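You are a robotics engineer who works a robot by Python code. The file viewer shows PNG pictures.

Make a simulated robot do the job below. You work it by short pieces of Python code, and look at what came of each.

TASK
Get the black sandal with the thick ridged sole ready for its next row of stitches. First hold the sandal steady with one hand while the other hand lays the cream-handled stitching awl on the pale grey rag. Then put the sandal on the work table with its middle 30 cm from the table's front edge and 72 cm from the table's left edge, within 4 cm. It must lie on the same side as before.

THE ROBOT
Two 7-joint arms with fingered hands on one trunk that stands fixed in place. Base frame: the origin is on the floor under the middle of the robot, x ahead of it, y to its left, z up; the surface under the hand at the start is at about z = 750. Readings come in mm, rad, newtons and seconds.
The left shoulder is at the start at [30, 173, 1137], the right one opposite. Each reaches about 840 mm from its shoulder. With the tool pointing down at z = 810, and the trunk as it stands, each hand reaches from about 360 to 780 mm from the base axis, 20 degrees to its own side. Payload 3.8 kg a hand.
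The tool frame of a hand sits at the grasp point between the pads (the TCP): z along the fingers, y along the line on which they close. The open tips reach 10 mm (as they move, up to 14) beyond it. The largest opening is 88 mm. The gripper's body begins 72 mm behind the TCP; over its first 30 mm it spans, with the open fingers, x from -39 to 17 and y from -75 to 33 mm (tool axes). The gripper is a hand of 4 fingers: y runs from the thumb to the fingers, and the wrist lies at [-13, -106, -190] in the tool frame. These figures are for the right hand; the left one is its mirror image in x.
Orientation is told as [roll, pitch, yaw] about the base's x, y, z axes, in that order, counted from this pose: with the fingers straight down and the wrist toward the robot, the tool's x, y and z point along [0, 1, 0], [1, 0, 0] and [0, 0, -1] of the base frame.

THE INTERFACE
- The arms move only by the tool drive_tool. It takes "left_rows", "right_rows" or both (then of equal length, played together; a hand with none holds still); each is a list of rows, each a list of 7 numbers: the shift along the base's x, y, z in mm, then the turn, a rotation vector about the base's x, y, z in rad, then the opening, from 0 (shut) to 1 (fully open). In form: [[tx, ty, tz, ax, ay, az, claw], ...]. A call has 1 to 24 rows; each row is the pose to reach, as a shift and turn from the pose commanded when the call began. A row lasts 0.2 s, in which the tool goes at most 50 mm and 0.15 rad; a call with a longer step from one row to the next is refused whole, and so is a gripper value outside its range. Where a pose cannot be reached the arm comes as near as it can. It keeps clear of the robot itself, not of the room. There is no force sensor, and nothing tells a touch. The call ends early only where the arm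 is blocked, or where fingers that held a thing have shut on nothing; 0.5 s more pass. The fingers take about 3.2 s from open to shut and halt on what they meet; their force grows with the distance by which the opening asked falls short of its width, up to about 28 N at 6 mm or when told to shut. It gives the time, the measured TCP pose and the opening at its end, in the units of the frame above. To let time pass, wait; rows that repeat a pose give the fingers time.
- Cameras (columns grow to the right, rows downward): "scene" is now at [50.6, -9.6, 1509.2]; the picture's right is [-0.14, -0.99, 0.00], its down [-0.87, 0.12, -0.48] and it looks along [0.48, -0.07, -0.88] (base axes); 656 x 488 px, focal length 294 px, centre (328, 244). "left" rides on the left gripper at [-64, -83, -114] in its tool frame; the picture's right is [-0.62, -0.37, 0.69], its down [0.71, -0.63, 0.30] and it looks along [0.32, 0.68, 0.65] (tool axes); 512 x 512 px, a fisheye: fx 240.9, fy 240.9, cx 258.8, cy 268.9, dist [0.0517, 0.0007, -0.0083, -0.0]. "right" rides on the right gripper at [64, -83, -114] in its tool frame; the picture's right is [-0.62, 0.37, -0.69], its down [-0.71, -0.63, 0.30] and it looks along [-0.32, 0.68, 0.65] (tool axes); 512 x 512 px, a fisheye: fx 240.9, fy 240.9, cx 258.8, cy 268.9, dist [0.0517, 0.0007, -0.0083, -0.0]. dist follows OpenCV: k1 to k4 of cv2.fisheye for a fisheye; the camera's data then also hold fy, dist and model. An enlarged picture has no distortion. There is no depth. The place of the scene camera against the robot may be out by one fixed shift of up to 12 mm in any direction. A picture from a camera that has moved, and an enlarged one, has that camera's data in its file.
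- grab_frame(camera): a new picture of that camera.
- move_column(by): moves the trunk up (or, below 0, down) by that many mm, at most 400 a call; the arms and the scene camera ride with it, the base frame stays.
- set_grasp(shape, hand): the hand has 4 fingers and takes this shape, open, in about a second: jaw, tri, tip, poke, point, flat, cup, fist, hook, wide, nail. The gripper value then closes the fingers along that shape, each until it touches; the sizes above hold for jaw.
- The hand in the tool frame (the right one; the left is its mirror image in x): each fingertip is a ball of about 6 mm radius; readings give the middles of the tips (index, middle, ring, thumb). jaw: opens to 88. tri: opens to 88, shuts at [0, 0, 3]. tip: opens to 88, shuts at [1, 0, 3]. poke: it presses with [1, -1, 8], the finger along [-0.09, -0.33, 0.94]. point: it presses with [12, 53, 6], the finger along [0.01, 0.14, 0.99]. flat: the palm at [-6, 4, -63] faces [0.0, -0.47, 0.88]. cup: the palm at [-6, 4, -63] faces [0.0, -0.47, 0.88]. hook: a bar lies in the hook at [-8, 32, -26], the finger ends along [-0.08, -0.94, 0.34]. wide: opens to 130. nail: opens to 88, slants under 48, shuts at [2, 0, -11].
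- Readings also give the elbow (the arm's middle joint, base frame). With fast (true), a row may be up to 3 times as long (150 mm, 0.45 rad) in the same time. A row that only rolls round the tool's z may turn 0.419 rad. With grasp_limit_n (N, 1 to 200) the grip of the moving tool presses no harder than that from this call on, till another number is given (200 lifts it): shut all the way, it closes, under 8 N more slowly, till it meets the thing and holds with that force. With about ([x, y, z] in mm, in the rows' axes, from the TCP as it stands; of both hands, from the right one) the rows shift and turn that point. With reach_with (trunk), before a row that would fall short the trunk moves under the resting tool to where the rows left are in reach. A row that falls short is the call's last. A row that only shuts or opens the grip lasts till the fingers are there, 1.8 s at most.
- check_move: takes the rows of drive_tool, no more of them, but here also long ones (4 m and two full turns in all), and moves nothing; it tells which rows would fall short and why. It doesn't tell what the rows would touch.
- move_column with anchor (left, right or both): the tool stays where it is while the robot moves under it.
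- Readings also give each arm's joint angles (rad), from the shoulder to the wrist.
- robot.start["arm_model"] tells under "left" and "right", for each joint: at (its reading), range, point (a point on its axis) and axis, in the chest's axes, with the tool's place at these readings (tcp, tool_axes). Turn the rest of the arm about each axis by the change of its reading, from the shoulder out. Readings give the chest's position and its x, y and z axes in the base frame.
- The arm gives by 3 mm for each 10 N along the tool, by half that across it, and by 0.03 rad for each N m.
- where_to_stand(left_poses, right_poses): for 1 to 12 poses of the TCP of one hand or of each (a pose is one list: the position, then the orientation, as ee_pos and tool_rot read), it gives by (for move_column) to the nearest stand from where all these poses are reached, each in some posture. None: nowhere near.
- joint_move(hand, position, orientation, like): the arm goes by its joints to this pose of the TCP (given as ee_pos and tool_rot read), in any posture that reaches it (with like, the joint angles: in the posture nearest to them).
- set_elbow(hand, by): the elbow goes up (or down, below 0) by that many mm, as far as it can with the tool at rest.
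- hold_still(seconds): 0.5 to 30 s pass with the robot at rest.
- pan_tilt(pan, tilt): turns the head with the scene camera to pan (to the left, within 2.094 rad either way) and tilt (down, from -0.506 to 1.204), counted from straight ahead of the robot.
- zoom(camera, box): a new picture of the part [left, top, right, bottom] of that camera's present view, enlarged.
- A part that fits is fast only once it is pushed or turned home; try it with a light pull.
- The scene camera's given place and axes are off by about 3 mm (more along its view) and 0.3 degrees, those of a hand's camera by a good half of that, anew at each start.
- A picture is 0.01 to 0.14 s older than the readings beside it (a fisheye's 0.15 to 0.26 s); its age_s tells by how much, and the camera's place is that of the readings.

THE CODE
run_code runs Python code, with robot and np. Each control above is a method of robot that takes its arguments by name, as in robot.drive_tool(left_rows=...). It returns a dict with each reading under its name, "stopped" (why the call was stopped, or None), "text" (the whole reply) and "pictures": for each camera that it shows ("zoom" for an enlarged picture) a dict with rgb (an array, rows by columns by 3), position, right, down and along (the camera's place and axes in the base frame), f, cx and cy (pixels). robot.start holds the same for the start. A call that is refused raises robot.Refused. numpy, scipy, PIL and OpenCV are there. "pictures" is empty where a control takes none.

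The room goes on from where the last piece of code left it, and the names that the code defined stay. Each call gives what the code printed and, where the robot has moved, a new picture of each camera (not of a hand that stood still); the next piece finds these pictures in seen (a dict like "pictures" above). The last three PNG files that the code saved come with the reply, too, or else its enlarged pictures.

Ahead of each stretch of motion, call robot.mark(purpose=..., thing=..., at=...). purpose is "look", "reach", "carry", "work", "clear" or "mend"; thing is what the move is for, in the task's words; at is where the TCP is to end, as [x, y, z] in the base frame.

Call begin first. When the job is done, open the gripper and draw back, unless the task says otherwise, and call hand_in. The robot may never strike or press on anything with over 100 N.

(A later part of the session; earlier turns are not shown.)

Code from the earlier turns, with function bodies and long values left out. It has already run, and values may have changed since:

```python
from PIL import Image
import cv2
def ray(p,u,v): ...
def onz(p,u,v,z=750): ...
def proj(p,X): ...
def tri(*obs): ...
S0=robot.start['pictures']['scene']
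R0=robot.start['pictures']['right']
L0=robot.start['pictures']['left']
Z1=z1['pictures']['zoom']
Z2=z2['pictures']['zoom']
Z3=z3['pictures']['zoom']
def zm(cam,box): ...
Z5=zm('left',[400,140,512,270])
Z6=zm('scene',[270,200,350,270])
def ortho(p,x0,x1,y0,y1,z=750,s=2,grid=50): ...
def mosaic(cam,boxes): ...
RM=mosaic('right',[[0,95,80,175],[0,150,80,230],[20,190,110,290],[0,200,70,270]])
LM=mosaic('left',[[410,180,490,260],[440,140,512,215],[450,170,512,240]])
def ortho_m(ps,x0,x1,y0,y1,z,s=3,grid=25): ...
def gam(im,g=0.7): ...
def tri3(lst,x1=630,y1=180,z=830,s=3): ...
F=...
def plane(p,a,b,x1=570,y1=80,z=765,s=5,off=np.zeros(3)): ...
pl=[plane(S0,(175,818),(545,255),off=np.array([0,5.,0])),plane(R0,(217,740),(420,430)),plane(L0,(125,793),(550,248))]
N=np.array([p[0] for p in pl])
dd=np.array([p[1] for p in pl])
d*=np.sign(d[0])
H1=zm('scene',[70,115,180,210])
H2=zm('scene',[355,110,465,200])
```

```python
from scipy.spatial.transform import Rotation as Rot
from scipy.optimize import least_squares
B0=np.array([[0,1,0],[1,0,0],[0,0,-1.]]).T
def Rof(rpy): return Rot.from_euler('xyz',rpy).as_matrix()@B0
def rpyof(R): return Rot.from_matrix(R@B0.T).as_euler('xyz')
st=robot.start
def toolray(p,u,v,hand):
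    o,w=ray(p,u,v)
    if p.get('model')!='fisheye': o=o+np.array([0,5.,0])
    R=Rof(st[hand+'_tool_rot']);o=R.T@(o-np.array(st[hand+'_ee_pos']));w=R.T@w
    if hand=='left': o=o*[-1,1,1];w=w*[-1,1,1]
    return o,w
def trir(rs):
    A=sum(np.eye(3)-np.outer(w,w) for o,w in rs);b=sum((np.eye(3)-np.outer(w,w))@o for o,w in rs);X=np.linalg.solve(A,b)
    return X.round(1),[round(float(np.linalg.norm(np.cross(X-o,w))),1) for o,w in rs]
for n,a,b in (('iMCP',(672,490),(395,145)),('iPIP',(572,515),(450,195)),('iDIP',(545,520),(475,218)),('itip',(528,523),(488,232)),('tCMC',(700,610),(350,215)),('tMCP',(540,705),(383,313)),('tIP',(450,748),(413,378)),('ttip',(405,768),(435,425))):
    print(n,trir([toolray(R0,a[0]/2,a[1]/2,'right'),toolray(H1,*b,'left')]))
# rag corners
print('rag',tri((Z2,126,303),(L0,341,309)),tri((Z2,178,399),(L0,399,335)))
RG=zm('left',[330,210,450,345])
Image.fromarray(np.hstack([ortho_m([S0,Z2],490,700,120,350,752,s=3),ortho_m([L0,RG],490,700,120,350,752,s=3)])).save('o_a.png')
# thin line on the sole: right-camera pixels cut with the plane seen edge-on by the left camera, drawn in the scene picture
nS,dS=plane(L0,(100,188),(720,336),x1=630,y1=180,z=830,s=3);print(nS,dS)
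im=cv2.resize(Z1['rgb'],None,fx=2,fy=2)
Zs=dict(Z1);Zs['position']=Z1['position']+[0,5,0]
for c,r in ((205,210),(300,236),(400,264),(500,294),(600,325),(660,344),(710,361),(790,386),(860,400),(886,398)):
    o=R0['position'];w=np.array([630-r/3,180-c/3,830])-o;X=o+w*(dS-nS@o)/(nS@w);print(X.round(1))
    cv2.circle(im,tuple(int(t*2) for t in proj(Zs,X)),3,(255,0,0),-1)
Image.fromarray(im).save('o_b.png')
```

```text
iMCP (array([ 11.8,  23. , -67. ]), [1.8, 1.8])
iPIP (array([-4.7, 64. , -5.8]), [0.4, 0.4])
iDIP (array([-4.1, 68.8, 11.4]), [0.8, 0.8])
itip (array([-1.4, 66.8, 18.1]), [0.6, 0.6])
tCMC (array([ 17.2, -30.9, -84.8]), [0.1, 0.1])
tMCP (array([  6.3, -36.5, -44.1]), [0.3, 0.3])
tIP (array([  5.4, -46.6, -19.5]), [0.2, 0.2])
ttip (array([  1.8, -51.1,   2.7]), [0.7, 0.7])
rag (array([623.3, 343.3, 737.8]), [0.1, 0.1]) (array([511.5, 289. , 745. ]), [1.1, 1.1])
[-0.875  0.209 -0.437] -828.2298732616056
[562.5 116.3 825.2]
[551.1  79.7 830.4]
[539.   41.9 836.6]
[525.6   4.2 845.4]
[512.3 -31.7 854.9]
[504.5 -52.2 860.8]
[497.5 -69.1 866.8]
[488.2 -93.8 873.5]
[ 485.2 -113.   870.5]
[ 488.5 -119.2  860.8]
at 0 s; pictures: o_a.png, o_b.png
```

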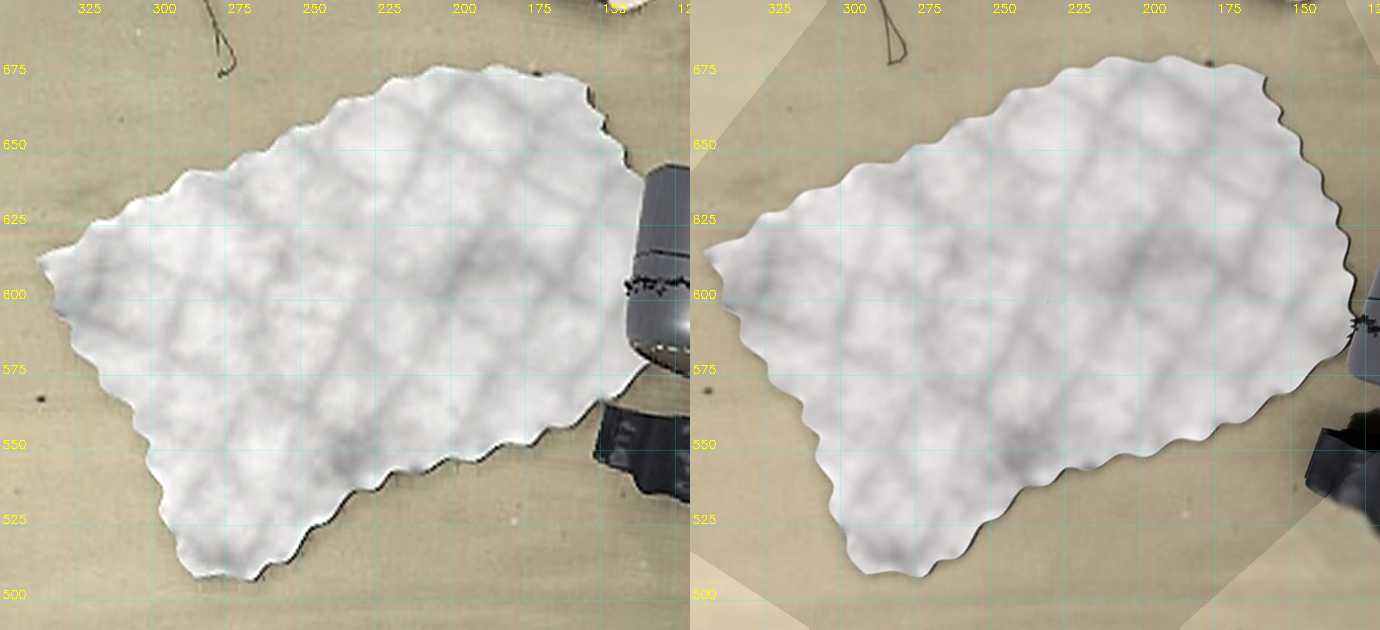

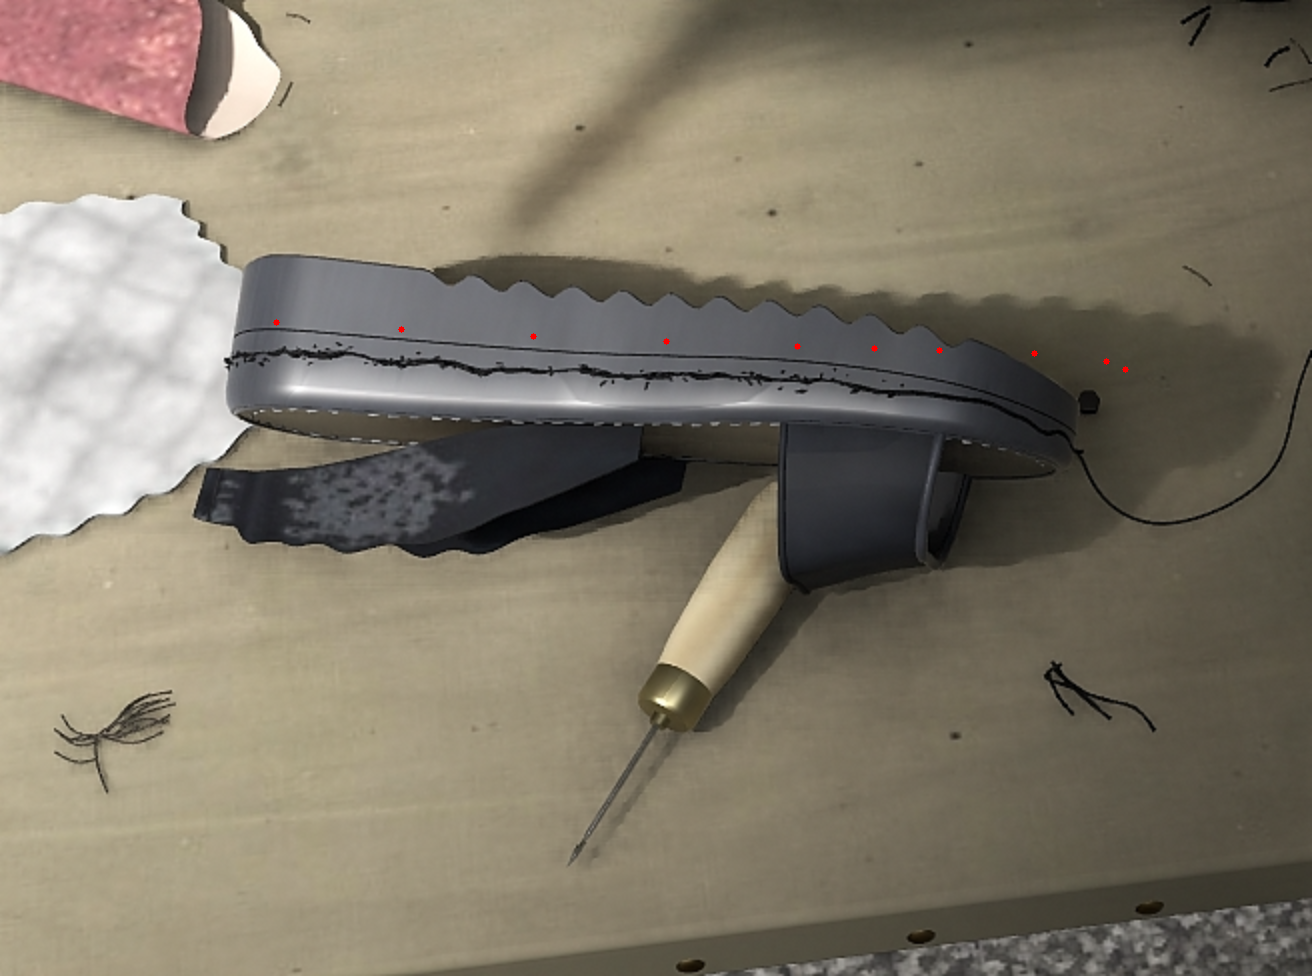

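```python
def W830(c,r): return np.array([630-r/3,180-c/3,830.])
def W752(c,r): return np.array([700-r/3,350-c/3,752.])
def W765(c,r): return np.array([570-r/5,80-c/5,765.])
pa=[(380,184),(421,197),(465,209),(509,219),(549,228),(594,237),(636,248),(678,259),(721,274),(762,293),(803,312)]
pb=[(358,187),(399,199),(441,211),(483,223),(519,235),(556,247),(597,260),(638,274),(682,291),(724,310),(770,332)]
pc=[(370,179),(414,191),(459,204),(506,218),(557,232),(611,246),(662,259),(712,274),(757,290),None,None]
OB={}
for k,v in F.items():
    if k in('dot1','toe strap apex','toe strap apex2','heel seam','toe','heelstrap end','heelstrap end2'):continue
    OB[k]=[None if q is None else W830(*q) for q in v]
for i in range(11): OB[f'pk{i}']=[None if q is None else W830(*q) for q in (pa[i],pb[i],pc[i])]
for k,a,c in (('dotA',(41,399),(708,391)),('dotB',(537,73),(1209,63)),('dotC',(514,521),(1198,515)),('dotD',(222,76),(892,64)),('rag1',(38,261),(705,251)),('rag2',(256,580),(924,576)),('rag3',(589,87),(1266,76)),('rag4',(197,576),(866,573))):
    OB[k]=[W752(*a),None,W752(c[0]-690,c[1])]
OB['tip']=[W765(174,819),None,W765(124,794)]
cams=[S0,R0,L0]
def camray(par,i,P):
    o=cams[i]['position'];w=P-o;w/=np.linalg.norm(w)
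    return o+par[6*i:6*i+3],Rot.from_rotvec(par[6*i+3:6*i+6]).apply(w)
def solveX(par,v):
    rs=[camray(par,i,P) for i,P in enumerate(v) if P is not None]
    A=sum(np.eye(3)-np.outer(w,w) for o,w in rs);b=sum((np.eye(3)-np.outer(w,w))@o for o,w in rs);X=np.linalg.solve(A,b)
    return X,np.concatenate([np.cross(X-o,w) for o,w in rs])
def res(par):
    r=[]
    for k,v in OB.items():
        X,e=solveX(par,v);r+=list(e/.4)
        if k.startswith('dot') or k=='thr': r.append((X[2]-par[18])/1.)
    r+=list(par[0:3]/6)+list(par[3:6]/.005)+list(par[6:9]/2)+list(par[9:12]/.003)+list(par[12:15]/2)+list(par[15:18]/.003)+[(par[18]-750)/3]
    return np.array(r)
sol=least_squares(res,np.r_[np.zeros(18),750.],x_scale=np.r_[np.tile([1,1,1,.002,.002,.002],3),1]);par=sol.x
print(par[:18].reshape(3,6),par[18],sol.cost)
PT={}
for k,v in OB.items():
    X,e=solveX(par,v);PT[k]=X;print(k,X.round(1),np.abs(e).max().round(1))
def cal(p,i):
    q=dict(p);Rr=Rot.from_rotvec(par[6*i+3:6*i+6]);q['position']=p['position']+par[6*i:6*i+3]
    for a in('right','down','along'):q[a]=Rr.apply(np.array(p[a]))
    return q
for k in ('heel seam','toe','heelstrap end','heelstrap end2'): print(k,solveX(par,[None if q is None else W830(*q) for q in F[k]])[0])
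RZ=zm('right',[45,190,110,285])
Image.fromarray(gam(cv2.resize(RZ['rgb'],None,fx=2,fy=2),.45)).save('o_a.png')
SZ=zm('scene',[250,190,350,250])
Image.fromarray(gam(cv2.resize(SZ['rgb'],None,fx=2,fy=2),.6)).save('o_b.png')
```

```text
[[-3.35   4.929  2.339 -0.002 -0.003  0.001]
 [ 0.466 -0.493 -0.678  0.002 -0.003 -0.001]
 [-0.094 -0.054 -1.302 -0.004  0.003  0.001]] 753.8710950792236 50.43836070261203
ferrule [452.   19.1 763.8] 0.4
strapcorner [504.9 -27.1 830.8] 0.6
speck1 [525.3  10.8 828.7] 0.6
speck2 [509.7 -32.  839.3] 0.2
ridge0 [571.4  70.6 832.7] 0.4
dot2 [640.7 -34.1 753.5] 0.3
dot3 [654.1 -84.8 753.8] 0.3
nail [ 550.2 -125.2  756.4] 0.1
dot4 [657.8  72.7 752.8] 0.0
thr [ 458.4 -100.3  754.6] 0.1
dot5 [440.1 -66.9 752.2] 0.1
heelstrapcorner [507.9  15.3 817.3] 0.4
seam_a [540.3  56.6 822.8] 0.3
seam_b [555.2  99.1 822.8] 0.2
pk0 [567.5  58.  833.5] 0.2
pk1 [563.1  44.1 834.1] 0.3
pk2 [558.7  29.6 834.8] 0.3
pk3 [553.9  15.  836.2] 0.3
pk4 [548.1   1.3 840. ] 0.2
pk5 [542.1 -13.1 844.1] 0.3
pk6 [537.  -27.1 846.5] 0.2
pk7 [531.6 -40.8 848.8] 0.2
pk8 [526.3 -54.7 849.2] 0.1
pk9 [519.9 -68.  850. ] 0.2
pk10 [513.7 -81.7 849.2] 0.2
dotA [567.5 341.9 752.6] 0.0
dotB [676.3 176.1 753.3] 0.3
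dotC [524.3 181.4 758.6] 0.9
dotD [674.8 281.  754. ] 0.0
rag1 [613.7 343.  752.6] 0.0
rag2 [506.5 270.  752.9] 0.3
rag3 [670.  158.  755.9] 0.1
rag4 [507.1 289.2 754.2] 0.2
tip [410.1  50.2 757.5] 0.1
heel seam [576.355 138.201 791.165]
toe [ 500.895 -111.499  808.862]
heelstrap end [546.049 144.925 781.343]
heelstrap end2 [529.733 150.607 780.181]
at 0 s; pictures: o_a.png, o_b.png
```

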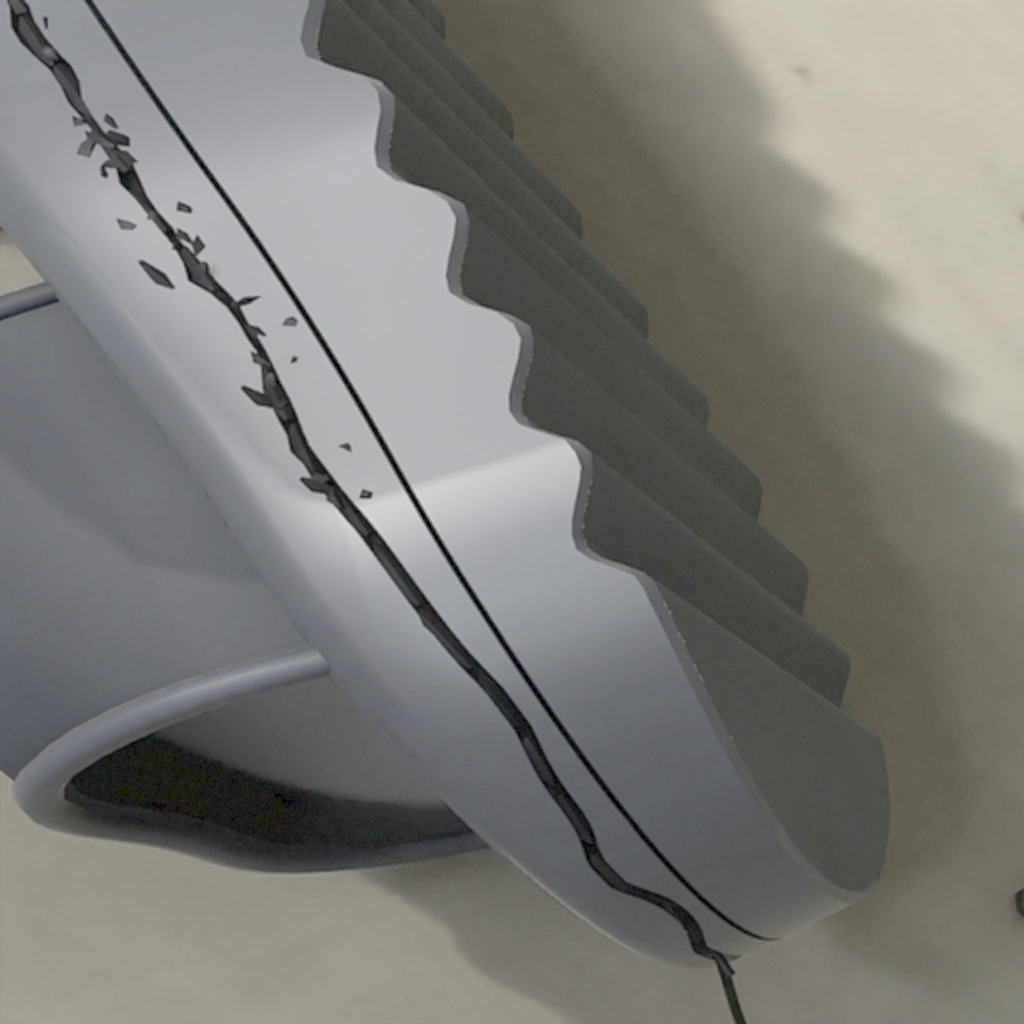

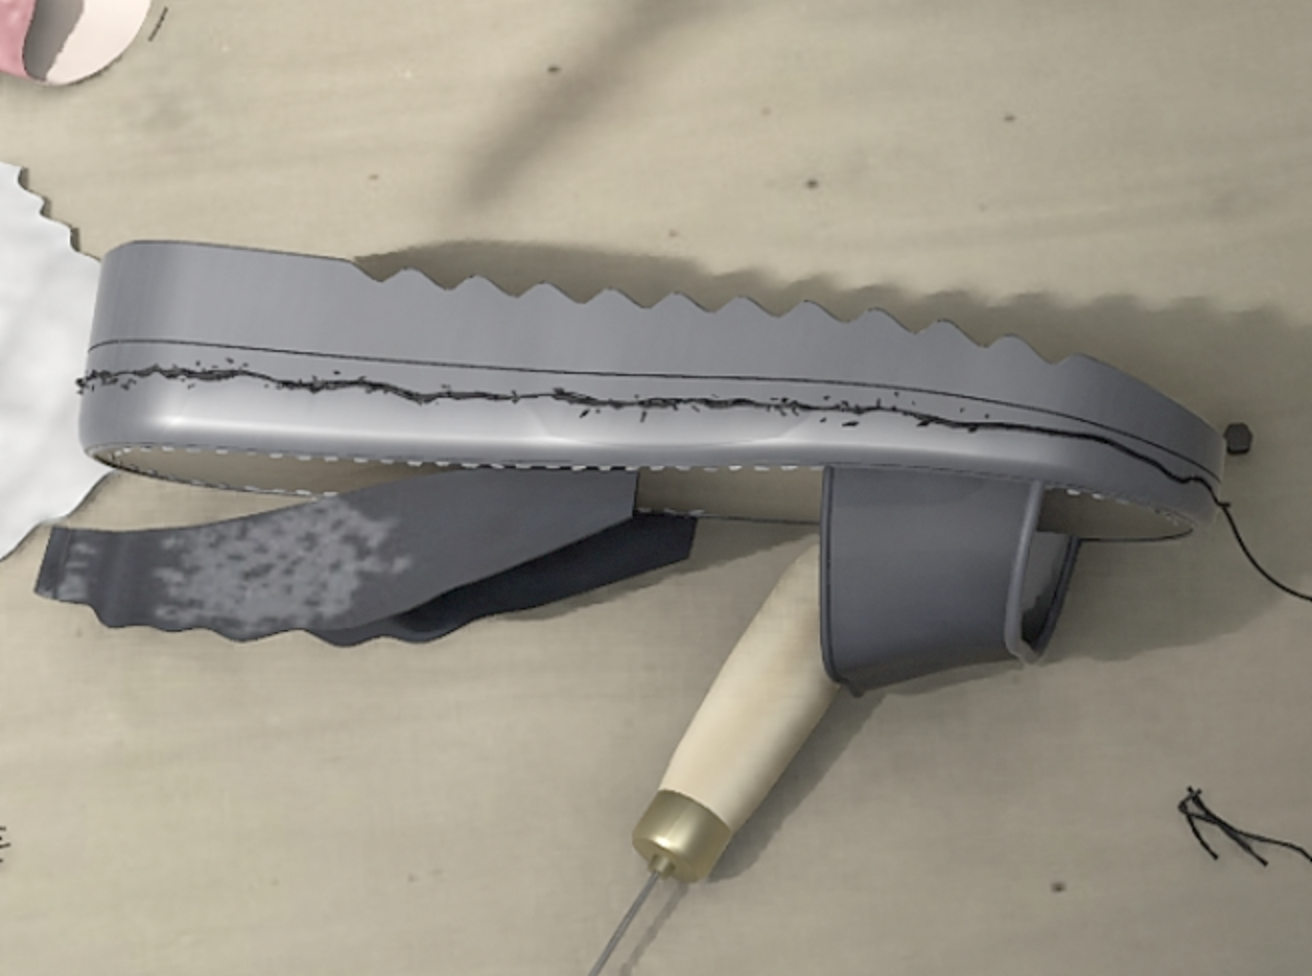

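```python
def U(v): v=np.array(v,float);return v/np.linalg.norm(v)
RZc=cal(RZ,1);SZc=cal(SZ,0)
ax=U(np.array([576.4,138.2,791])-[503,-111.5,807])
for k,(u,v) in (('pk9',(848,660)),('pk8',(806,572)),('pk7',(760,488)),('pk6',(707,402)),('pk5',(647,315)),('pk4',(580,220))):
    o,w=ray(RZc,u/2,v/2);X=o+w*((PT[k]-o)@ax)/(w@ax);dv=X-PT[k];n=U(np.cross(dv,ax))
    print(k,X.round(1),np.linalg.norm(dv).round(1),U(dv),n,np.degrees(np.arcsin(n[2])),np.degrees(np.arctan2(n[1],n[0])))
```

```text
pk9 [553.8 -83.2 769. ] 89.1 [ 0.381 -0.17  -0.909] [ 0.881 -0.232  0.413] 24.394016523429286 -14.783289834214978
pk8 [560.  -69.7 768.4] 88.8 [ 0.379 -0.17  -0.91 ] [ 0.881 -0.233  0.411] 24.258271781743257 -14.79334418270716
pk7 [565.8 -56.1 766.5] 90.4 [ 0.379 -0.17  -0.91 ] [ 0.882 -0.233  0.411] 24.25000602473495 -14.793955715093913
pk6 [570.7 -42.2 765.8] 88.8 [ 0.38  -0.17  -0.909] [ 0.881 -0.233  0.412] 24.336723912298194 -14.787536019561266
pk5 [574.9 -27.8 765.2] 86.7 [ 0.378 -0.17  -0.91 ] [ 0.882 -0.233  0.41 ] 24.201823339825314 -14.797518870580747
pk4 [578.9 -12.5 765.5] 81.8 [ 0.377 -0.169 -0.911] [ 0.883 -0.233  0.408] 24.09277457089388 -14.80557317831953
at 0 s; pictures: none, as the robot has not moved
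```

```python
nn=U([0.881,-0.233,0.411]);ww=U(np.cross(ax,nn));ww*=np.sign(-ww[2]);O=PT['pk4'];SF=np.array([ax,nn,ww]).T
def toS(X): return SF.T@(np.array(X)-O)
def frS(s): return O+SF@np.array(s,float)
for k in ('strapcorner','heelstrapcorner','pk0','pk2','pk3','pk5','pk6','pk7','pk10','ferrule'): print(k,toS(PT[k]).round(1))
def onplane(p,u,v,axis,val):
    o,w=ray(p,u,v);n=SF[:,axis];return o+w*((O@n+val)-o@n)/(w@n)
for nm,(u,v) in (('ins top',(730,466)),('ins top2',(640,468)),('ins bot',(760,520)),('heel',(90,455)),('toe',(1190,528))): print(nm,toS(onplane(SZc,u/2,v/2,1,-37)).round(1),onplane(SZc,u/2,v/2,1,-37).round(1))
for nm,(u,v) in (('rim1',(826,560)),('rim2',(828,660)),('rim3',(850,690))): print(nm,toS(onplane(SZc,u/2,v/2,0,-38)).round(1),onplane(SZc,u/2,v/2,0,-38).round(1))
# toe strap's rear rim: scene x right epipolar
rimA=[(632,376),(626,410),(620,460),(616,505),(617,528),(625,539),(631,544)]
rimB=[(622,380),(619,400),(619,430),(623,460),(631,480),(640,488),(650,490)]
def dens(l,n=30): 
    l=np.array(l,float);return np.concatenate([np.linspace(l[i],l[i+1],n) for i in range(len(l)-1)])
for b in rimB:
    best=min(((np.linalg.norm(solveX(par,[W830(*a),W830(*b),None])[1]),tuple(a)) for a in dens(rimA,10)))
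    X=solveX(par,[W830(*best[1]),W830(*b),None])[0];print('rim',X.round(1),toS(X).round(1),round(best[0],1))
AM=st['arm_model']
def fk(h,q,chest=np.array([0.3,0.4,1137.7])):
    m=AM[h];R=np.eye(3);t=np.zeros(3);pts=[]
    for i in range(7):
        p=np.array(m['point'][i]);a=np.array(m['axis'][i]);pts.append(R@p+t+chest)
        Ri=Rot.from_rotvec(U(a)*(q[i]-m['at'][i])).as_matrix();t=t+R@(p-Ri@p);R=R@Ri
    return R@np.array(m['tcp'])+t+chest,R@np.array(m['tool_axes']).T,np.array(pts)
def ik(h,P,R,q0):
    rg=np.array(AM[h]['range'])
    def f(q):
        p,r,_=fk(h,q);return np.r_[(p-P),300*Rot.from_matrix(r@R.T).as_rotvec(),1.0*(q-q0)]
    s=least_squares(f,np.clip(q0,rg[:,0]+.06,rg[:,1]-.06),bounds=(rg[:,0]+.05,rg[:,1]-.05));return s.x,np.linalg.norm(s.fun[:6])
def Rright(phi,dp=0,dy=0):
    R=SF.copy();R=Rot.from_rotvec(nn*np.radians(phi)).as_matrix()@R
    R=Rot.from_rotvec(ax*np.radians(dp)).as_matrix()@R
    return Rot.from_rotvec([0,0,np.radians(dy)]).as_matrix()@R
ad=U([0.809,-0.579,0.11]);adh=U([ad[0],ad[1],0])
def Rleft(tilt,roll=0):
    y=np.array([adh[1],-adh[0],0]);t=np.radians(tilt);z=adh*np.sin(t)+np.array([0,0,-np.cos(t)]);R=np.array([np.cross(y,z),y,z]).T
    return Rot.from_rotvec(-ad*np.radians(roll)).as_matrix()@R
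print(np.linalg.det(SF),Rright(30,5),Rleft(35,5))
for tl in (25,35,45):
    q,e=ik('left',np.array([472,5,767.]),Rleft(tl),np.array(AM['left']['at']));print(tl,q,e,fk('left',q)[2][[3,5]])
for ph in (20,30,40):
    q,e=ik('right',frS([-12,-18,18]),Rright(ph,5),np.array(AM['right']['at']));print(ph,q,e,fk('right',q)[2][[3,5]])
```

```text
strapcorner [-38.8 -35.2  -3.2]
heelstrapcorner [  3.5 -48.    3. ]
pk0 [60.2  1.2  3.7]
pk2 [30.4  0.6  4. ]
pk3 [15.   0.4  3.3]
pk5 [-15.7  -0.2  -3.5]
pk6 [-30.7  -0.5  -5.3]
pk7 [-45.5  -1.1  -7.1]
pk10 [-89.7  -7.1  -7.4]
ferrule [  -5.3 -120.2   29.9]
ins top [-17.  -37.   -2.4] [509.8  -6.  828. ]
ins top2 [  5.7 -37.   11.8] [521.5  13.4 813.7]
ins bot [ -9.5 -37.   72.6] [540.3 -11.5 759.3]
heel [151.8 -37.   69.9] [584.8 143.4 751.9]
toe [-113.5  -37.    23.9] [ 492.5 -102.9  810. ]
rim1 [-38.  -53.6   8.1] [493.2 -24.  812.9]
rim2 [-38.  -73.2  24.3] [482.  -22.2 790.1]
rim3 [-38.  -76.   56.2] [491.7 -27.  759.9]
rim [505.6 -26.  826.8] [-37.3 -36.5   0.5] 0.2
rim [498.9 -25.  827. ] [-38.2 -42.5  -2.4] 0.0
rim [489.6 -23.4 823.3] [-39.1 -52.6  -2.7] 0.2
rim [480.6 -22.2 817.5] [-40.1 -63.2  -1.1] 0.2
rim [475.2 -21.5 809.5] [-40.5 -71.4   4. ] 0.2
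rim [473.6 -22.  803.2] [-41.  -75.4   9.1] 0.0
rim [474.  -22.9 796.6] [-41.4 -77.5  15.5] 0.0
0.9999999394673769 [[ 0.093  0.911  0.402]
 [ 0.904 -0.247  0.35 ]
 [ 0.418  0.33  -0.846]] [[ 0.691 -0.588  0.422]
 [-0.443 -0.805 -0.396]
 [ 0.572  0.087 -0.816]]
25 [-0.195  1.278 -0.344  1.567 -1.943 -0.812 -0.174] 0.01595743507004992 [[ 344.638  147.797 1212.388]
 [ 477.638  131.149  944.306]]
35 [-0.052  1.247 -0.209  1.653 -1.832 -0.736 -0.496] 0.013144136310065868 [[ 346.625  189.178 1206.721]
 [ 453.458  148.459  929.661]]
45 [ 0.088  1.253 -0.1    1.704 -1.721 -0.728 -0.816] 0.01051807303050698 [[ 345.793  226.16  1190.413]
 [ 431.715  164.028  910.073]]
20 [-0.575  1.303 -0.39   1.94   0.418 -0.925  0.344] 0.008982268942411586 [[ 305.395  -38.745 1244.217]
 [ 365.169  -30.548  950.641]]
30 [-0.39   1.276 -0.289  1.965  0.176 -1.067  0.426] 0.008817780485807187 [[ 328.211  -89.065 1233.844]
 [ 361.793  -60.744  937.367]]
40 [-0.21   1.278 -0.201  1.958 -0.058 -1.171  0.488] 0.008824405744984685 [[ 343.142 -137.536 1214.538]
 [ 360.769  -88.577  919.374]]
at 0 s; pictures: none, as the robot has not moved
```

```python
def chain(pts):
    out=[]
    for a,b in zip(pts[:-1],pts[1:]):
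        a=np.array(a,float);b=np.array(b,float);n=max(2,int(np.linalg.norm(a[:3]-b[:3])/4));out.append(np.linspace(a,b,n))
    return np.concatenate(out)
def handS(h,P,R,Wd,nf=3):
    t=Wd/2+6;k=(50-t)/50
    parts={'thumb':chain([(5,-30,-82,16),(4,-36+14*k,-44,11),(3,-46+32*k,-19,9),(0,-t,2,6)]),
     'palm':np.concatenate([chain([(x,20,-68,14),(x*.7-4,-45,-112,22)]) for x in (5,-10,-26)]),
     'flange':chain([(-13,-64,-134,40),(-13,-106,-190,50)]),
     'cam':chain([(68,-89,-120,19),(60,-89,-128,12),(22,-85,-150,12)])}
    for i,(x0,x1,b) in enumerate([(8,5,0),(-10,-9,8),(-28,-23,3)][:nf]):
        parts[f'f{i}']=chain([(x0,23,-67,10),((x0+x1)/2,41+b-10*k,-28,9),(x1,t+1+6*k+b/2,-9,8),(x1,t,2,6)])
    if nf==2: parts['f2']=chain([(-28,23,-67,10),(-26,26,-25,9),(-25,2,-28,8)])
    out={}
    for n,s in parts.items():
        s=s.copy()
        if h=='left': s[:,0]*=-1
        out[n]=np.c_[s[:,:3]@R.T+P,s[:,3]]
    return out
def armS(h,q):
    p=fk(h,q)[2];return {'fore':chain([(*p[5],50),(*p[4],52),(*p[3],62)])}
def clr(A,Bs):
    r=[]
    for a,s in A.items():
        for b,t in Bs.items():
            r.append((round(float((np.linalg.norm(s[:,None,:3]-t[None,:,:3],axis=2)-s[:,None,3]-t[None,:,3]).min()),1),a,b))
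    return sorted(r)
rim=[(-37.5,-36,0),(-38,-42,-2.4),(-39,-53,-2.7),(-40,-63,-1),(-40.5,-71,4),(-41,-76,10),(-41,-79,25),(-40,-79,45),(-39,-76,56),(-38,-60,66),(-38,-38,74)]
SAND={'strap':np.concatenate([chain([(*frS((a-da,n+da*.15*(-n-36)/43,w)),1.5) for a,n,w in rim]) for da in range(0,44,4)]),
 'hstrap':np.concatenate([chain([(*frS((3.5,-38-10*f,3)),1),(*frS((60,-48-24*f,6)),1),(*frS((110,-55-22*f,12)),1),(*frS((140,-58-18*f,35)),1)]) for f in (0,.25,.5,.75,1)]+[chain([(*frS((0,-38-12*f,70)),1),(*frS((60,-48-24*f,58)),1),(*frS((140,-58-18*f,35)),1)]) for f in (0,.5,1)])}
PL=np.array([471,6.5,767.])
for ph in (20,30,35):
  for dp,dy in ((0,0),(8,0),(8,6)):
    PR=frS([-12,-19,16]);RR=Rright(ph,dp,dy);qR,_=ik('right',PR,RR,np.array(AM['right']['at']));HR={**handS('right',PR,RR,37),**armS('right',qR)}
    print(ph,dp,dy,'sandal',clr(HR,SAND)[:2])
    for tl,ro in ((25,0),(35,0),(35,6),(42,6)):
        RL=Rleft(tl,ro);qL,_=ik('left',PL,RL,np.array(AM['left']['at']));HL={**handS('left',PL,RL,40,2),**armS('left',qL)}
        print('    ',tl,ro,clr(HL,HR)[:3],clr(HL,SAND)[0],min((s[:,2]-s[:,3]).min() for s in HL.values()).round(1))
```

```text
20 0 0 sandal [(8.9, 'thumb', 'hstrap'), (11.3, 'thumb', 'strap')]
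     25 0 [(0.4, 'palm', 'thumb'), (9.0, 'flange', 'cam'), (10.4, 'f2', 'thumb')] (-4.3, 'f2', 'strap') 757.1
     35 0 [(3.6, 'flange', 'cam'), (14.1, 'palm', 'thumb'), (15.8, 'f2', 'thumb')] (1.7, 'f2', 'strap') 756.5
     35 6 [(13.5, 'palm', 'thumb'), (14.6, 'f2', 'thumb'), (17.8, 'flange', 'cam')] (1.6, 'f2', 'strap') 756.7
     42 6 [(18.1, 'f2', 'thumb'), (19.6, 'flange', 'cam'), (22.4, 'palm', 'thumb')] (6.0, 'f2', 'strap') 756.8
20 8 0 sandal [(8.5, 'thumb', 'hstrap'), (12.0, 'thumb', 'strap')]
     25 0 [(4.2, 'flange', 'cam'), (8.0, 'palm', 'thumb'), (16.2, 'f2', 'thumb')] (-4.3, 'f2', 'strap') 757.1
     35 0 [(5.8, 'flange', 'cam'), (19.6, 'f2', 'thumb'), (22.3, 'palm', 'thumb')] (1.7, 'f2', 'strap') 756.5
     35 6 [(18.5, 'f2', 'thumb'), (20.4, 'flange', 'cam'), (21.3, 'palm', 'thumb')] (1.6, 'f2', 'strap') 756.7
     42 6 [(21.7, 'f2', 'thumb'), (26.1, 'flange', 'cam'), (30.4, 'palm', 'thumb')] (6.0, 'f2', 'strap') 756.8
20 8 6 sandal [(8.5, 'thumb', 'strap'), (11.5, 'thumb', 'hstrap')]
     25 0 [(10.6, 'palm', 'thumb'), (15.1, 'flange', 'cam'), (16.0, 'f2', 'thumb')] (-4.3, 'f2', 'strap') 757.1
     35 0 [(16.9, 'flange', 'cam'), (19.8, 'f2', 'thumb'), (24.6, 'palm', 'thumb')] (1.7, 'f2', 'strap') 756.5
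     35 6 [(18.9, 'f2', 'thumb'), (23.5, 'palm', 'thumb'), (31.5, 'flange', 'cam')] (1.6, 'f2', 'strap') 756.7
     42 6 [(22.4, 'f2', 'thumb'), (32.3, 'palm', 'thumb'), (36.7, 'flange', 'cam')] (6.0, 'f2', 'strap') 756.8
30 0 0 sandal [(6.6, 'thumb', 'strap'), (10.6, 'thumb', 'hstrap')]
     25 0 [(4.0, 'palm', 'thumb'), (8.3, 'f2', 'thumb'), (22.7, 'palm', 'palm')] (-4.3, 'f2', 'strap') 757.1
     35 0 [(15.6, 'f2', 'thumb'), (16.9, 'palm', 'thumb'), (25.2, 'flange', 'cam')] (1.7, 'f2', 'strap') 756.5
     35 6 [(14.8, 'f2', 'thumb'), (16.2, 'palm', 'thumb'), (31.1, 'palm', 'palm')] (1.6, 'f2', 'strap') 756.7
     42 6 [(18.3, 'f2', 'thumb'), (25.0, 'palm', 'thumb'), (36.3, 'palm', 'palm')] (6.0, 'f2', 'strap') 756.8
30 8 0 sandal [(7.8, 'thumb', 'strap'), (9.9, 'thumb', 'hstrap')]
     25 0 [(10.7, 'palm', 'thumb'), (15.6, 'f2', 'thumb'), (23.8, 'flange', 'cam')] (-4.3, 'f2', 'strap') 757.1
     35 0 [(19.2, 'f2', 'thumb'), (24.1, 'palm', 'thumb'), (27.1, 'flange', 'cam')] (1.7, 'f2', 'strap') 756.5
     35 6 [(18.4, 'f2', 'thumb'), (23.0, 'palm', 'thumb'), (40.8, 'palm', 'palm')] (1.6, 'f2', 'strap') 756.7
     42 6 [(21.7, 'f2', 'thumb'), (31.8, 'palm', 'thumb'), (44.9, 'palm', 'flange')] (6.0, 'f2', 'strap') 756.8
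30 8 6 sandal [(4.3, 'thumb', 'strap'), (12.5, 'thumb', 'hstrap')]
     25 0 [(14.0, 'palm', 'thumb'), (15.8, 'f2', 'thumb'), (34.5, 'flange', 'cam')] (-4.3, 'f2', 'strap') 757.1
     35 0 [(20.0, 'f2', 'thumb'), (27.1, 'palm', 'thumb'), (38.4, 'flange', 'cam')] (1.7, 'f2', 'strap') 756.5
     35 6 [(19.2, 'f2', 'thumb'), (25.9, 'palm', 'thumb'), (43.3, 'f1', 'thumb')] (1.6, 'f2', 'strap') 756.7
     42 6 [(22.8, 'f2', 'thumb'), (34.8, 'palm', 'thumb'), (48.6, 'thumb', 'thumb')] (6.0, 'f2', 'strap') 756.8
35 0 0 sandal [(4.2, 'thumb', 'strap'), (11.3, 'thumb', 'hstrap')]
     25 0 [(5.7, 'palm', 'thumb'), (8.4, 'f2', 'thumb'), (24.4, 'palm', 'palm')] (-4.3, 'f2', 'strap') 757.1
     35 0 [(15.6, 'f2', 'thumb'), (18.2, 'palm', 'thumb'), (30.7, 'palm', 'palm')] (1.7, 'f2', 'strap') 756.5
     35 6 [(14.9, 'f2', 'thumb'), (18.1, 'palm', 'thumb'), (33.9, 'palm', 'palm')] (1.6, 'f2', 'strap') 756.7
     42 6 [(18.6, 'f2', 'thumb'), (26.9, 'palm', 'thumb'), (39.4, 'palm', 'palm')] (6.0, 'f2', 'strap') 756.8
35 8 0 sandal [(5.4, 'thumb', 'strap'), (10.2, 'thumb', 'hstrap')]
     25 0 [(11.9, 'palm', 'thumb'), (15.3, 'f2', 'thumb'), (33.1, 'f1', 'thumb')] (-4.3, 'f2', 'strap') 757.1
     35 0 [(19.0, 'f2', 'thumb'), (25.0, 'palm', 'thumb'), (37.6, 'flange', 'cam')] (1.7, 'f2', 'strap') 756.5
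     35 6 [(18.4, 'f2', 'thumb'), (23.9, 'palm', 'thumb'), (41.9, 'f1', 'thumb')] (1.6, 'f2', 'strap') 756.7
     42 6 [(21.8, 'f2', 'thumb'), (32.8, 'palm', 'thumb'), (47.4, 'palm', 'flange')] (6.0, 'f2', 'strap') 756.8
35 8 6 sandal [(2.1, 'thumb', 'strap'), (12.8, 'thumb', 'hstrap')]
     25 0 [(15.5, 'palm', 'thumb'), (15.8, 'f2', 'thumb'), (35.8, 'f1', 'thumb')] (-4.3, 'f2', 'strap') 757.1
     35 0 [(20.1, 'f2', 'thumb'), (28.2, 'palm', 'thumb'), (46.0, 'f1', 'thumb')] (1.7, 'f2', 'strap') 756.5
     35 6 [(19.4, 'f2', 'thumb'), (27.4, 'palm', 'thumb'), (43.3, 'f1', 'thumb')] (1.6, 'f2', 'strap') 756.7
     42 6 [(23.0, 'f2', 'thumb'), (36.1, 'palm', 'thumb'), (48.4, 'f1', 'thumb')] (6.0, 'f2', 'strap') 756.8
at 0 s; pictures: none, as the robot has not moved
```

```python
from scipy.interpolate import CubicSpline
def plane2(i,a,b):
    o,w1=camray(par,i,W765(*a));_,w2=camray(par,i,W765(*b));n=U(np.cross(w1,w2));return n,n@o
pl=[plane2(0,(175,818),(545,255)),plane2(1,(217,740),(420,430)),plane2(2,(125,793),(550,248))]
N=np.array([p[0] for p in pl]);dd=np.array([p[1] for p in pl]);d=np.linalg.svd(N)[2][-1];d*=np.sign(d[0]);print(d)
for x in (410,452,471,520): print(x,np.linalg.lstsq(N[:,1:],dd-N[:,0]*x,rcond=None)[0])
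CMD={h:[np.array(st[h+'_ee_pos']),Rof(st[h+'_tool_rot']),1.0] for h in('left','right')}
def ease(n,a=.25):
    t=(np.arange(n)+.5)/n;v=np.minimum(1,np.minimum(t,1-t)/a);s=np.cumsum(v);return s/s[-1]
def bez(pts,s):
    P=[np.array(p,float) for p in pts]
    while len(P)>1: P=[a*(1-s)+b*s for a,b in zip(P[:-1],P[1:])]
    return P[0]
def seg(start,P,R,g,n,via=(),a=.25):
    P0,R0_,g0=start;rv=Rot.from_matrix(R@R0_.T).as_rotvec()
    ss=ease(n,a) if a else (np.arange(n)+1)/n
    return [[bez([P0,*via,P],s),Rot.from_rotvec(rv*s).as_matrix()@R0_,g0+(g-g0)*s] for s in ss]
def rows(h,path):
    P0,R0_,_=CMD[h]
    return [[*map(float,P-P0),*map(float,Rot.from_matrix(R@R0_.T).as_rotvec()),float(np.clip(g,0,1))] for P,R,g in path]
def steps(h,path):
    p=[CMD[h]]+path
    return max(np.linalg.norm(a[0]-b[0]) for a,b in zip(p[:-1],p[1:])),max(Rot.from_matrix(a[1]@b[1].T).magnitude() for a,b in zip(p[:-1],p[1:]))
def drive(left=None,right=None,**kw):
    global last
    a={h+'_rows':rows(h,p) for h,p in(('left',left),('right',right)) if p}
    last=robot.drive_tool(**a,**kw);print(last['text'])
    for h,p in(('left',left),('right',right)):
        if p: CMD[h]=list(p[-1]);print(h,'err',(np.array(last[h+'_ee_pos'])-p[-1][0]).round(1),Rot.from_matrix(Rof(last[h+'_tool_rot'])@p[-1][1].T).as_rotvec())
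    return last
RR=Rright(27,5,0);PR=frS([-10,-19,19]);RL=Rleft(38,5);PL=np.array([471,5.5,767.])
preR=PR-55*RR[:,2];preL=PL-75*RL[:,2]+[0,0,10]
pR=seg(CMD['right'],preR,RR,60/88,22,via=[preR-70*RR[:,2]])
pL=seg(CMD['left'],preL,RL,44/88,22,via=[preL-90*RL[:,2]+[40,20,20]],a=.2)
print(steps('right',pR),steps('left',pL),preR,preL)
qL=np.array(AM['left']['at']);qR=np.array(AM['right']['at'])
for a,b in zip(pL,pR):
    qL,e=ik('left',a[0],a[1],qL);qR,e2=ik('right',b[0],b[1],qR)
    HL={**handS('left',a[0],a[1],a[2]*88,2),**armS('left',qL)};HR={**handS('right',b[0],b[1],b[2]*88),**armS('right',qR)}
    print(a[0].round(),qL.round(2),clr(HL,HR)[0],clr(HL,SAND)[0][0],clr(HR,SAND)[0][0])
print(robot.check_move(left_rows=rows('left',pL+[[PL,RL,.45]]),right_rows=rows('right',pR+[[PR,RR,.45]]))['text'])
```

```text
[ 0.81  -0.578  0.099]
410 [ 50.176 757.271]
452 [ 20.22  762.406]
471 [  6.668 764.729]
520 [-28.281 770.72 ]
(np.float64(19.20983803539406), 0.03351963937679425) (np.float64(26.285817750236323), 0.1264189563628139) [513.929 -23.692 863.204] [436.71   36.881 835.859]
[ 507.  304. 1043.] [ 0.19  0.31 -0.09  1.95 -0.39  0.18 -0.05] (346.8, 'cam', 'cam') 295.4 212.5
[ 504.  296. 1038.] [ 0.21  0.3  -0.06  1.98 -0.39  0.15 -0.08] (336.2, 'cam', 'cam') 286.1 206.9
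[ 500.  282. 1031.] [ 0.26  0.3  -0.    2.03 -0.41  0.09 -0.12] (319.7, 'cam', 'cam') 271.2 197.8
[ 494.  264. 1020.] [ 0.33  0.31  0.08  2.09 -0.45  0.01 -0.17] (298.8, 'cam', 'cam') 251.4 185.4
[ 487.  243. 1007.] [ 0.41  0.33  0.17  2.15 -0.53 -0.08 -0.21] (275.7, 'cam', 'cam') 228.6 170.3
[480. 222. 995.] [ 0.45  0.36  0.22  2.2  -0.62 -0.16 -0.24] (253.5, 'cam', 'cam') 208.4 152.9
[474. 202. 982.] [ 0.47  0.4   0.25  2.24 -0.7  -0.24 -0.29] (235.0, 'cam', 'cam') 190.8 136.8
[468. 183. 970.] [ 0.48  0.44  0.26  2.26 -0.78 -0.3  -0.34] (205.7, 'palm', 'cam') 175.6 122.0
[463. 166. 957.] [ 0.49  0.49  0.27  2.28 -0.86 -0.35 -0.4 ] (174.6, 'palm', 'cam') 161.2 108.5
[458. 149. 945.] [ 0.5   0.55  0.28  2.28 -0.94 -0.39 -0.45] (146.4, 'palm', 'cam') 147.9 96.3
[454. 133. 933.] [ 0.5   0.6   0.28  2.27 -1.04 -0.42 -0.49] (121.3, 'palm', 'cam') 136.1 85.4
[450. 118. 922.] [ 0.51  0.66  0.29  2.25 -1.14 -0.43 -0.53] (99.3, 'palm', 'cam') 125.0 76.0
[447. 105. 910.] [ 0.51  0.71  0.29  2.23 -1.26 -0.44 -0.54] (80.7, 'palm', 'cam') 114.6 67.9
[444.  92. 899.] [ 0.5   0.76  0.29  2.19 -1.4  -0.44 -0.54] (65.6, 'palm', 'cam') 104.9 61.1
[442.  80. 887.] [ 0.48  0.81  0.27  2.15 -1.55 -0.45 -0.51] (54.3, 'palm', 'cam') 96.3 53.9
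[440.  69. 876.] [ 0.44  0.85  0.24  2.11 -1.69 -0.48 -0.48] (43.9, 'palm', 'cam') 85.1 46.5
[438.  59. 866.] [ 0.39  0.89  0.2   2.06 -1.82 -0.51 -0.45] (34.1, 'palm', 'cam') 74.0 38.9
[437.  50. 855.] [ 0.34  0.93  0.15  2.   -1.94 -0.55 -0.44] (29.1, 'palm', 'cam') 64.4 32.6
[437.  44. 846.] [ 0.3   0.97  0.12  1.95 -2.02 -0.59 -0.43] (27.5, 'palm', 'cam') 57.6 27.6
[437.  40. 841.] [ 0.28  0.99  0.1   1.92 -2.08 -0.61 -0.42] (27.1, 'palm', 'cam') 53.2 24.2
[437.  38. 837.] [ 0.26  1.    0.09  1.9  -2.11 -0.63 -0.42] (27.0, 'palm', 'cam') 50.9 22.1
[437.  37. 836.] [ 0.25  1.01  0.08  1.89 -2.12 -0.63 -0.42] (27.0, 'palm', 'cam') 50.1 21.5
every row is in reach
left fingertips at the last pose, as now bent (base frame): [[441.0, -32.0, 768.0], [450.0, -39.0, 776.0], [458.0, -44.0, 787.0], [502.0, 46.0, 763.0]]
right fingertips at the last pose, as now bent (base frame): [[581.0, -14.0, 832.0], [581.0, -27.0, 826.0], [578.0, -41.0, 824.0], [490.0, 5.0, 798.0]]
at 0 s; pictures: scene
```

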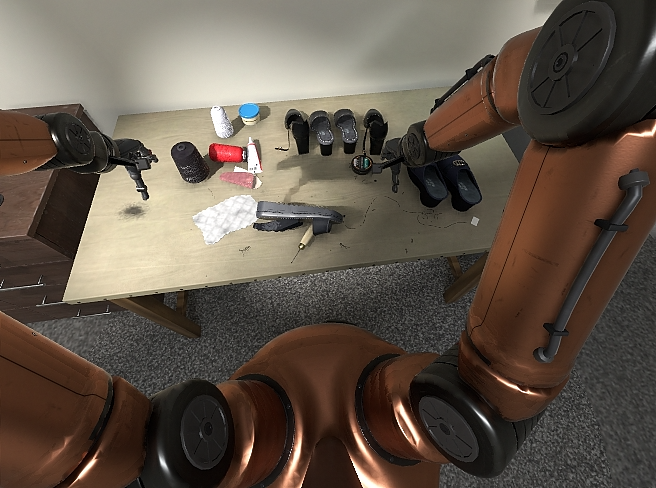

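```python
preR=PR-45*RR[:,2]
pR=seg(CMD['right'],preR,RR,60/88,11,via=[preR-70*RR[:,2]]);print(steps('right',pR))
robot.mark(purpose='reach',thing='black sandal with the thick ridged sole',at=[float(v) for v in PR])
drive(right=pR)
```

```text
(np.float64(36.855262038693645), 0.06703927875358824)
time: 2.7
left_ee_pos: [508.4, 306.6, 1043.9]
left_tool_rot: [0.002, -0.002, 0.001]
left_gripper_width: 87.7
left_shape: jaw
left_fingertips: [[-5.7, 48.8, 2.4], [9.3, 49.5, 2.4], [23.8, 49.5, -0.5], [0.2, -49.8, 1.5]]
left_joint angles: [0.195, 0.305, -0.089, 1.929, -0.38, 0.206, -0.045]
left_elbow: [156.2, 302.7, 1406.9]
right_ee_pos: [518.8, -20.5, 853.6]
right_tool_rot: [0.405, -0.332, -0.261]
right_gripper_width: 58.7
right_shape: jaw
right_fingertips: [[5.2, 35.9, 3.3], [-8.6, 35.7, 3.3], [-22.7, 36.4, 0.1], [-0.8, -35.5, 3.2]]
right_joint angles: [-0.585, 1.192, -0.445, 2.108, 0.218, -1.014, 0.539]
right_elbow: [296.6, -54.3, 1277.4]
right joints allow a turn about the tool's z of: [5.585, -4.887]
trunk travel left (down, up): [-144.0, 446.0]
chest position: [0.3, 0.5, 1138.1]
chest axes: [[1.0, 0.0, -0.0003], [0.0, 1.0, -0.0001], [0.0003, 0.0001, 1.0]]
head pan, tilt: [-0.138, 1.07]
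right err [ 0.9  0.2 -0.9] [0.    0.005 0.003]
at 3 s; pictures: scene, right
```

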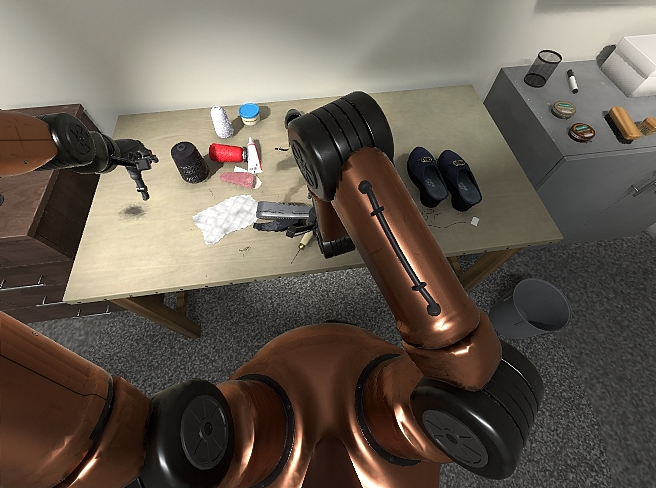

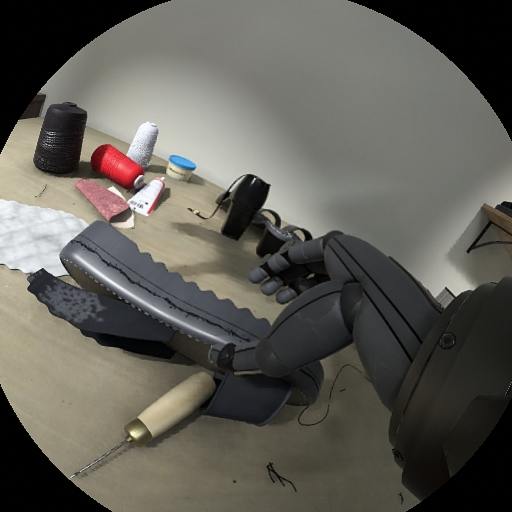

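```python
R1=seen['right'];S1=seen['scene']
RA=zm('right',[120,270,310,460]);RB=zm('right',[60,350,230,490])
def draw(p,pts,name,sc=2,g=.55):
    im=gam(cv2.resize(p['rgb'],None,fx=sc,fy=sc,interpolation=cv2.INTER_CUBIC),g)
    for X,c in pts: cv2.circle(im,tuple(int(round(t*sc)) for t in proj(p,X)),3,c,-1)
    Image.fromarray(im).save(name)
pts=[(PT[k],(255,0,0)) for k in PT if not k.startswith('rag')]+[(frS(r),(0,255,255)) for r in rim]
pts+=[(PR+RR@np.array([-.8,-35.5,3.2-s]),(0,255,0)) for s in range(0,46,9)]+[(PR+RR@np.array([-.8,-18,3.2]),(255,255,0))]
pts+=[(np.array([471,6.7,764.7])+d*s,(255,0,255)) for s in (-23,0,20,40,60)]
draw(cal(RA,1),pts,'o_a.png');draw(cal(RB,1),pts,'o_b.png')
LA=zm('left',[455,140,512,215]);draw(cal(LA,2),pts,'o_c.png')
```

```text
at 3 s; pictures: o_a.png, o_b.png, o_c.png
```

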